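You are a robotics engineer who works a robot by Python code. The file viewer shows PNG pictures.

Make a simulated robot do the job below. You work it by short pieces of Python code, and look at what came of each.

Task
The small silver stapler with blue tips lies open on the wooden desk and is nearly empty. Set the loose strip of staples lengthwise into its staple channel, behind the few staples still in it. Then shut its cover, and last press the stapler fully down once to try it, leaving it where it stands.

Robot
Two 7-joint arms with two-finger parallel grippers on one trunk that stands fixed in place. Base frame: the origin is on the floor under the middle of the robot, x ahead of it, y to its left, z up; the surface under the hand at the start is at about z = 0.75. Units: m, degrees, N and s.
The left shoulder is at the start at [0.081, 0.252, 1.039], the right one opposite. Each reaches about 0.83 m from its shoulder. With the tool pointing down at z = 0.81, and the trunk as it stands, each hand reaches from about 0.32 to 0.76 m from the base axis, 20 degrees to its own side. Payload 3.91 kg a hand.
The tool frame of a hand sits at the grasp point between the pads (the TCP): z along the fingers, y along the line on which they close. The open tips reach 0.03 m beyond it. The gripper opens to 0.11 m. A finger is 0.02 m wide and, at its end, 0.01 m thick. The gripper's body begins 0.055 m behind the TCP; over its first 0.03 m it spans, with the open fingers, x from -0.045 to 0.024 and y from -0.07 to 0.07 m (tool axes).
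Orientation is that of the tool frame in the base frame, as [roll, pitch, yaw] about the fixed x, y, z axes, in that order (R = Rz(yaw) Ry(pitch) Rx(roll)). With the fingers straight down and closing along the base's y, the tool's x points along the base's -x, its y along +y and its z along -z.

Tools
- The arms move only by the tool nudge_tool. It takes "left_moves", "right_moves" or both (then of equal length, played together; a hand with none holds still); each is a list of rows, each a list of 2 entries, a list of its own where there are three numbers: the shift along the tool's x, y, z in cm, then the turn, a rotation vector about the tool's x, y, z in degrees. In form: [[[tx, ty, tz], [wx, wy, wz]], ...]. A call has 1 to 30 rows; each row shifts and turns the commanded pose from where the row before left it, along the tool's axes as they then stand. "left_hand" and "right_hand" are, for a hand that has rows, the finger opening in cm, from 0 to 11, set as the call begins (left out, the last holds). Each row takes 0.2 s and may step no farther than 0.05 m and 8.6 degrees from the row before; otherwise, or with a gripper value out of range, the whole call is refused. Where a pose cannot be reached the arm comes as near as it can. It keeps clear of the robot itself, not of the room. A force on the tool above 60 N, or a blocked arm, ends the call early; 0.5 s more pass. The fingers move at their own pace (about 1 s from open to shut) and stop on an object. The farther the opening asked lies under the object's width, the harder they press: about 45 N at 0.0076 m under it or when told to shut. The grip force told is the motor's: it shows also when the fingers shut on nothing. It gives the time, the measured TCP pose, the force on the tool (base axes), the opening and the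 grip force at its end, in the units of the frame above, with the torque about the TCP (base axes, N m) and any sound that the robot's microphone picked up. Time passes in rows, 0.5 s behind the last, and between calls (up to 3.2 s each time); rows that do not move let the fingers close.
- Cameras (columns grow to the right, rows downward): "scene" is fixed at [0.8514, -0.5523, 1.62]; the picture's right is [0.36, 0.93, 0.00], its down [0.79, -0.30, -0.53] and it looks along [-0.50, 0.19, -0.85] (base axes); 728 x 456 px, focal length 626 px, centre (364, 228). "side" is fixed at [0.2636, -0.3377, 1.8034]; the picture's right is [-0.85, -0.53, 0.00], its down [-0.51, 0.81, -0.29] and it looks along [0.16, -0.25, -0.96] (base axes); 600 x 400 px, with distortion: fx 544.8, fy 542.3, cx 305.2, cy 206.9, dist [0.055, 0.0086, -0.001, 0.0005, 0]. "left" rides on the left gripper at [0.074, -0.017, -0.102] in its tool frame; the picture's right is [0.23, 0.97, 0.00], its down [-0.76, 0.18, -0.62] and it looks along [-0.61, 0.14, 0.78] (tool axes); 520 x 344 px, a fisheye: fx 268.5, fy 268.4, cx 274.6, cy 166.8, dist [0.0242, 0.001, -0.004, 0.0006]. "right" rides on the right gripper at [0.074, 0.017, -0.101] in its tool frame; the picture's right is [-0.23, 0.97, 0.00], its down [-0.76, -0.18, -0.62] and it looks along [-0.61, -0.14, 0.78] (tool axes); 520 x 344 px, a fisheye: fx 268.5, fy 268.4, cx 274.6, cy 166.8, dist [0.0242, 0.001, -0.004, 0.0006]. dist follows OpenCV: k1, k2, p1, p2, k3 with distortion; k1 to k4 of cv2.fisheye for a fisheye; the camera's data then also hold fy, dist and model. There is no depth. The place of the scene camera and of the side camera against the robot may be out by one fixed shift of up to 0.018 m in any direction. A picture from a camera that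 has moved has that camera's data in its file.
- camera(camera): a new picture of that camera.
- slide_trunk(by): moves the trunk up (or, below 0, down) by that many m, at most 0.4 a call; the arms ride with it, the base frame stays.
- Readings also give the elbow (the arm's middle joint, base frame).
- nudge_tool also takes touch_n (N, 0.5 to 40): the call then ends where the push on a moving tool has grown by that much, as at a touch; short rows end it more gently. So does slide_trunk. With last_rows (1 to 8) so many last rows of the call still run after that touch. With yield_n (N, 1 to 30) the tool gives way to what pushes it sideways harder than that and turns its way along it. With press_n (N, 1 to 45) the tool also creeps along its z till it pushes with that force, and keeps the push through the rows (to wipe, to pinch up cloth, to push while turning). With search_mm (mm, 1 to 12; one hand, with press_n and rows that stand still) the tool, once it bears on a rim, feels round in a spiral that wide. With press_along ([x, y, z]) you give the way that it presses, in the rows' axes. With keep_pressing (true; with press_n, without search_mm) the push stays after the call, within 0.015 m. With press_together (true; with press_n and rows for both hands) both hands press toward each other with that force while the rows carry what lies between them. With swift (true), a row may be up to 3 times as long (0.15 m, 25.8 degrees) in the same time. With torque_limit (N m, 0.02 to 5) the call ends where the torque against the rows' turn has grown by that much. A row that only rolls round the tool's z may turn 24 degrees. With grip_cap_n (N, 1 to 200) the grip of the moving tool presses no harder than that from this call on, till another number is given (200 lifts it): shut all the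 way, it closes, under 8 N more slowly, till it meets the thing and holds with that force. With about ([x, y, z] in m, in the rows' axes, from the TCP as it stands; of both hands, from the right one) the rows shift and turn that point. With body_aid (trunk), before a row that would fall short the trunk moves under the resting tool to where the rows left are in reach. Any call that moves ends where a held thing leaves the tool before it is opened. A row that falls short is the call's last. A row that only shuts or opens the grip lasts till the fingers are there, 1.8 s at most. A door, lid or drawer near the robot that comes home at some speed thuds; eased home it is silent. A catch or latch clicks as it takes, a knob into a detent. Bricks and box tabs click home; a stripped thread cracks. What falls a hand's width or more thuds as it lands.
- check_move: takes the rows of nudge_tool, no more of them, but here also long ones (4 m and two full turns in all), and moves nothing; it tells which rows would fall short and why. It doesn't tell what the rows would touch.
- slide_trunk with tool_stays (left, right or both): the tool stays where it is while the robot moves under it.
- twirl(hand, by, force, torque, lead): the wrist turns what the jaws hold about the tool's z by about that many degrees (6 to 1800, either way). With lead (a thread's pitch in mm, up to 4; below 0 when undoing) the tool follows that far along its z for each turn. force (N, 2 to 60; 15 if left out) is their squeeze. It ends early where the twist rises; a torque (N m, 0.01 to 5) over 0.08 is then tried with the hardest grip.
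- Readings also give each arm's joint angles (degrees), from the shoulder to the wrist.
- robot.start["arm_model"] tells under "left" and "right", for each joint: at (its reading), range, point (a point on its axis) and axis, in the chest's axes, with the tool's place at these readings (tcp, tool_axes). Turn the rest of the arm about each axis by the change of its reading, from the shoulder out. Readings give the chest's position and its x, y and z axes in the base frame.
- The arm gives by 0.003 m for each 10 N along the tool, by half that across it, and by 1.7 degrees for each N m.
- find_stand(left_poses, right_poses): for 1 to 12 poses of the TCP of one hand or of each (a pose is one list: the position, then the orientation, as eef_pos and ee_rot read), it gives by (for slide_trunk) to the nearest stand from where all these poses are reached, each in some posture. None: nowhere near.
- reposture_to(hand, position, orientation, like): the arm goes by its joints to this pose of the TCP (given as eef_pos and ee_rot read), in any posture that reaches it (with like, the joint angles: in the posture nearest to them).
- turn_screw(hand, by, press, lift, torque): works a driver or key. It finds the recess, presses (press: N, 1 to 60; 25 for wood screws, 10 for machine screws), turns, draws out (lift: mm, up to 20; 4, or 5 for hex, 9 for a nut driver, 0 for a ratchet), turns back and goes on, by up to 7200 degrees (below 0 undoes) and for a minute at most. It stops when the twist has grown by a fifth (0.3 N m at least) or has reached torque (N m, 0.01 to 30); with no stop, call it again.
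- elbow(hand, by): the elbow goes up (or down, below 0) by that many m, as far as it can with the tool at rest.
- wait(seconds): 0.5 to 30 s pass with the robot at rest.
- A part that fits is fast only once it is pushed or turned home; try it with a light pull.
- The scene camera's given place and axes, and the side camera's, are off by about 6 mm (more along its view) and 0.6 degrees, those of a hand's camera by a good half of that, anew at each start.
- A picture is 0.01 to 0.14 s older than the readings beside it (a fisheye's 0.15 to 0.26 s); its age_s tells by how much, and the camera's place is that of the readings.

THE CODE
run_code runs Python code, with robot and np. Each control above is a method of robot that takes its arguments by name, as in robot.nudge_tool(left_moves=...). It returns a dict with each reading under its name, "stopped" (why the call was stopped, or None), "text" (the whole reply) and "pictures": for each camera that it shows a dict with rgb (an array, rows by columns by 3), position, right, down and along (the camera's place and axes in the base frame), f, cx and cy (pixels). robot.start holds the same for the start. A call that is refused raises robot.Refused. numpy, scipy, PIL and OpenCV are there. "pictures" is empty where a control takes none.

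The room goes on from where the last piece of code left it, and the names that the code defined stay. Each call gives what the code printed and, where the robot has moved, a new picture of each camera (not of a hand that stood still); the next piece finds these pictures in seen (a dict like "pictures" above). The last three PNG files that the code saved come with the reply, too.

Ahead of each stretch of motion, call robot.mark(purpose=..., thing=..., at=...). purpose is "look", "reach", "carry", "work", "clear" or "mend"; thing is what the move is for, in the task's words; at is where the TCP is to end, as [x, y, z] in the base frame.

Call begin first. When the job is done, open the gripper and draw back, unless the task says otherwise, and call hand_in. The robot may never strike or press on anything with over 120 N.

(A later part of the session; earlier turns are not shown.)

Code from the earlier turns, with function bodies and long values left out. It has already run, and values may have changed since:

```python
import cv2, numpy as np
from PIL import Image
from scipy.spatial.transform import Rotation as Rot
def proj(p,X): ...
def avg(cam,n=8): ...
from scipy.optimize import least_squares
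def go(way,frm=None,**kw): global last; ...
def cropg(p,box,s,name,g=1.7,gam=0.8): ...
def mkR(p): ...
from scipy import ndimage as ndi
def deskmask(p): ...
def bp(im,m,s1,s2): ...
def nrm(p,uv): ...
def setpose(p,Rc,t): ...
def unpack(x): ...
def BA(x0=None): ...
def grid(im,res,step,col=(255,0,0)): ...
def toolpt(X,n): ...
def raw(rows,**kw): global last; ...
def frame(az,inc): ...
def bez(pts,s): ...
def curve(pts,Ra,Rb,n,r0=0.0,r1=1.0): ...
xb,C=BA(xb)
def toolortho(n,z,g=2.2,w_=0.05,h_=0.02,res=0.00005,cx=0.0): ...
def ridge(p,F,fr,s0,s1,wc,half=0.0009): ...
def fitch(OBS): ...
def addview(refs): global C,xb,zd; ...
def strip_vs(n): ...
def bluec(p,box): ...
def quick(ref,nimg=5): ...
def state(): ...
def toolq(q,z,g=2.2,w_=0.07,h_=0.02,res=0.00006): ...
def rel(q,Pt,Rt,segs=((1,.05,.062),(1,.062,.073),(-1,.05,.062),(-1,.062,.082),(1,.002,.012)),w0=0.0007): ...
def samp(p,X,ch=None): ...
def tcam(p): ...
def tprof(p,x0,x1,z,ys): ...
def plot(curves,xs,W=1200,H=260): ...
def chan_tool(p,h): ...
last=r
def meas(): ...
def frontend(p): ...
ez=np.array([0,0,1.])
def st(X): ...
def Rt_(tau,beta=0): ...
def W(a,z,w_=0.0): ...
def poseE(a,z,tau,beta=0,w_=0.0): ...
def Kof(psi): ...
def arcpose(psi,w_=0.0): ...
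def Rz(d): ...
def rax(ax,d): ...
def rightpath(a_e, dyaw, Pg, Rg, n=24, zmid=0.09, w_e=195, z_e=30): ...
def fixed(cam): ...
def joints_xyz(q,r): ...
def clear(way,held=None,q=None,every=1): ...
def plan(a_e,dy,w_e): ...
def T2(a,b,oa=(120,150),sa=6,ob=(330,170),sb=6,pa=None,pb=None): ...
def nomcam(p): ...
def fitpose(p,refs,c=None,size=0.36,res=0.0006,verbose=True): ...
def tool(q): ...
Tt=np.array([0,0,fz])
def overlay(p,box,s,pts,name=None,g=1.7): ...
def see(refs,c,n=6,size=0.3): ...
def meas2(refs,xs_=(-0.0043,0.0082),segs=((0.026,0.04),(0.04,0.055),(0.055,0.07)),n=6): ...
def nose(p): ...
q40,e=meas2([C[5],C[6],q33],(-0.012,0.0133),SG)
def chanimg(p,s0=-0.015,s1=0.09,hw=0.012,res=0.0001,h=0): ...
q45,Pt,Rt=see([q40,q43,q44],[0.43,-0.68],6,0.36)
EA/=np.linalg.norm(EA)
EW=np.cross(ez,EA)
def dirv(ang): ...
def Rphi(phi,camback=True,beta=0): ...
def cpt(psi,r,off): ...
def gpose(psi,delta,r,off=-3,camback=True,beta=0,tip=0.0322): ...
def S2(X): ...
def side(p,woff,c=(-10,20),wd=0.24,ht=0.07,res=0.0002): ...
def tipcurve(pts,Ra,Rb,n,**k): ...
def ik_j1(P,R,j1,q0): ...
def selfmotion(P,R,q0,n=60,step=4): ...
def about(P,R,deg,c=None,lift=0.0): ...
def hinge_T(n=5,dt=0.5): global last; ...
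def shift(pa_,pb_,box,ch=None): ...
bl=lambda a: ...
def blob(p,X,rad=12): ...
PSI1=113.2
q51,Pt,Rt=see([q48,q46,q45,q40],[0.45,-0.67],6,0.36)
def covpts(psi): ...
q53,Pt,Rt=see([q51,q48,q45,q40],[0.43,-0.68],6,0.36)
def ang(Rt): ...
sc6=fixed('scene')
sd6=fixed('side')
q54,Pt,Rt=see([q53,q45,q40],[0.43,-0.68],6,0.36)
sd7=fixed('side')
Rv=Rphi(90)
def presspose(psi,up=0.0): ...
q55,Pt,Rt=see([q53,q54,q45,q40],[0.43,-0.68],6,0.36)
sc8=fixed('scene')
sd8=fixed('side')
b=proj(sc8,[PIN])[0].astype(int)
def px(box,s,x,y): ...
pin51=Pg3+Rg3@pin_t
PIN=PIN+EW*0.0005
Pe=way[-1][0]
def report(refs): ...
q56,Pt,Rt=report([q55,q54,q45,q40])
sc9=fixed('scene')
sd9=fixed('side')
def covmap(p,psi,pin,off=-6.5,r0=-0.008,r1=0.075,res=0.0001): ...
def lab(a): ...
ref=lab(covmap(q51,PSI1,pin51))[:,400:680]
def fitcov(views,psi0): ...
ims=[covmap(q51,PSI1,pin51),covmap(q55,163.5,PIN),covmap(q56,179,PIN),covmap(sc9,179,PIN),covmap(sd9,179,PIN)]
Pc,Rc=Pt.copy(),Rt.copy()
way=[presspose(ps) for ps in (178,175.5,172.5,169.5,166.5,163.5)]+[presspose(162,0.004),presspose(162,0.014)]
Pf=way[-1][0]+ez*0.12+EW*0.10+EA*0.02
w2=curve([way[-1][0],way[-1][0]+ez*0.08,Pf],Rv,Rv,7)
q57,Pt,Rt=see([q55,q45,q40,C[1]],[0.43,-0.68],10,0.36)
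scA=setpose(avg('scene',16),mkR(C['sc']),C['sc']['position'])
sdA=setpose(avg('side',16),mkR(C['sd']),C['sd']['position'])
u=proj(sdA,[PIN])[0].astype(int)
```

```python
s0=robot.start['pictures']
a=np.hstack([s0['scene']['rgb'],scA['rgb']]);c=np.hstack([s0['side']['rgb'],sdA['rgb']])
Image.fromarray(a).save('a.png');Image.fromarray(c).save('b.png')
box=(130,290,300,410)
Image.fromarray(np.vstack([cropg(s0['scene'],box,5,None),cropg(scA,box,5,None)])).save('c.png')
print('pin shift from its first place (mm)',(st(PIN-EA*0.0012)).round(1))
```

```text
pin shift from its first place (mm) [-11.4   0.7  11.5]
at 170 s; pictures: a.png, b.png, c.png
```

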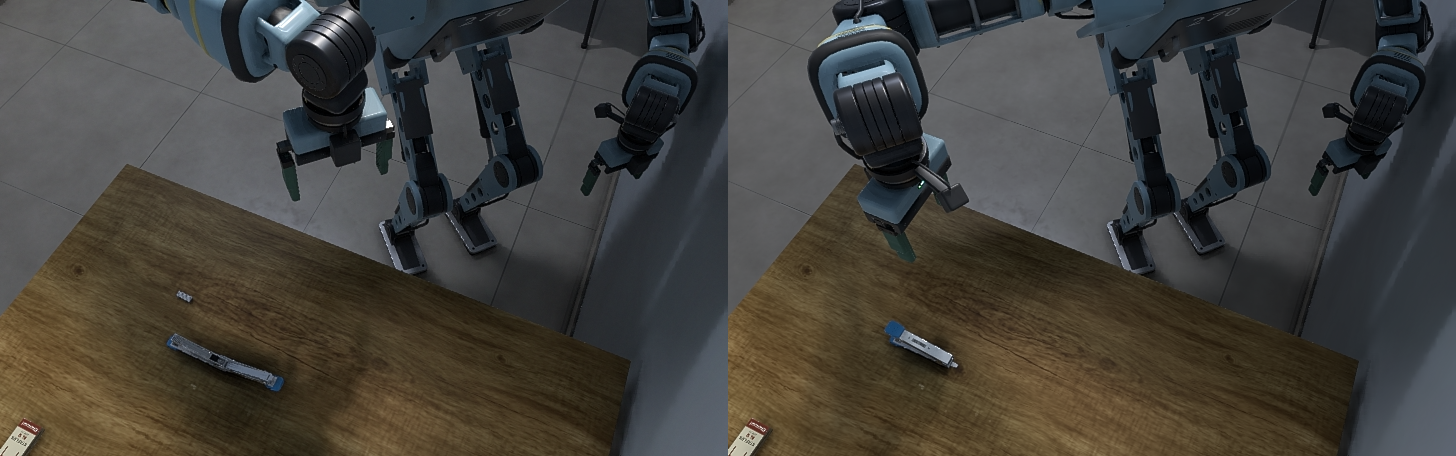

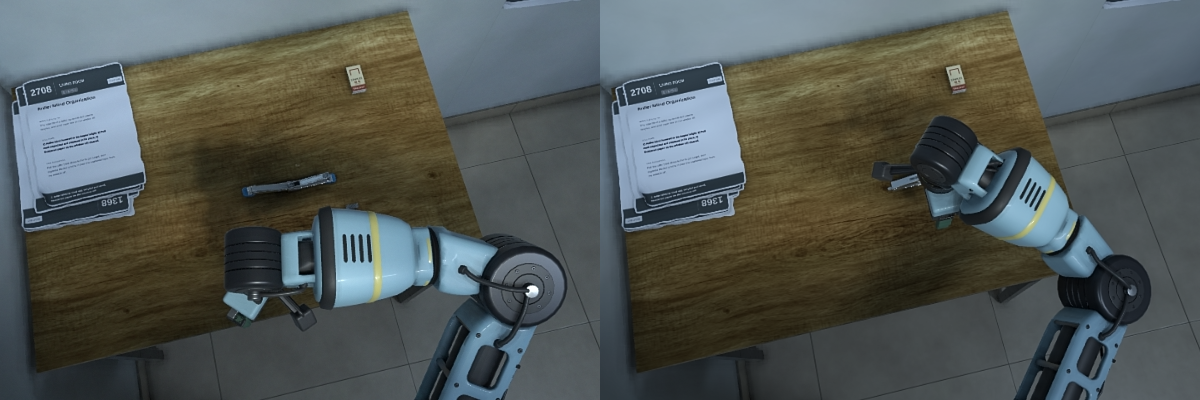

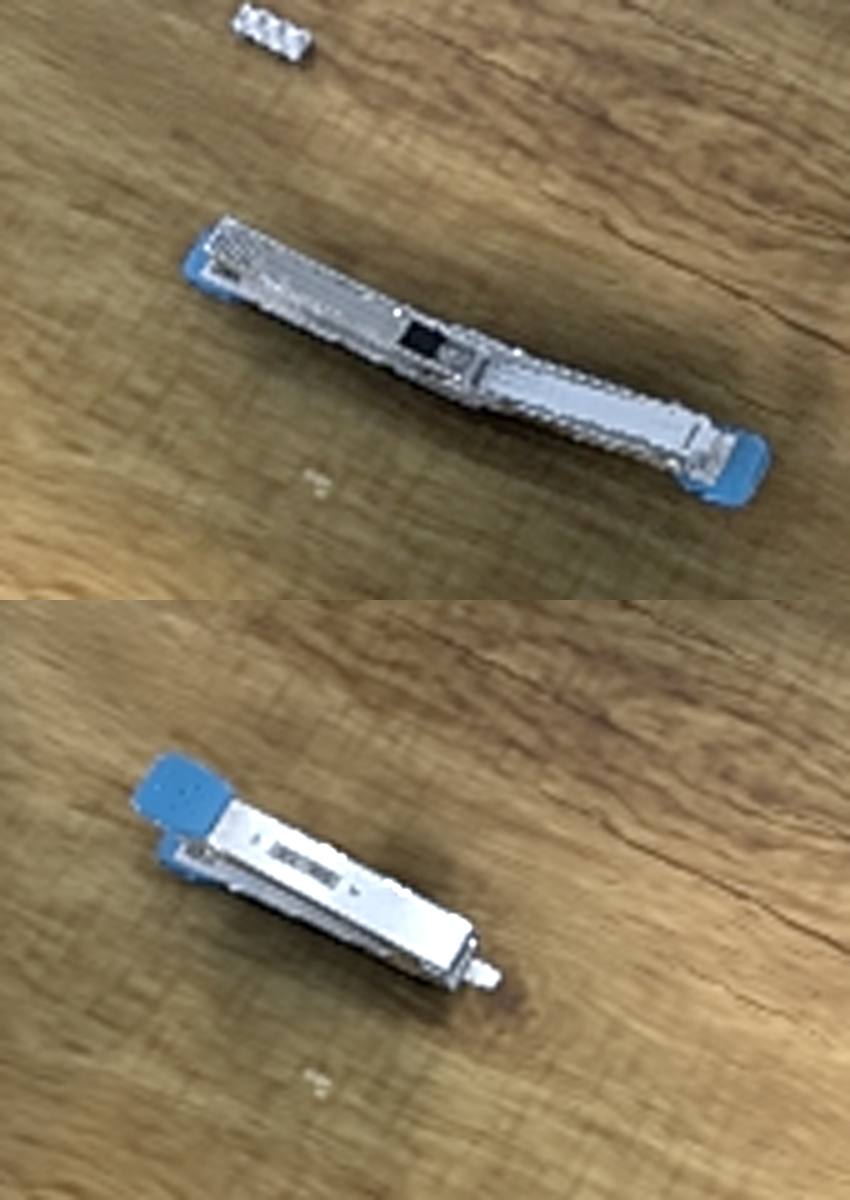

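Request:
hand_in()

```text
Handed in.
```

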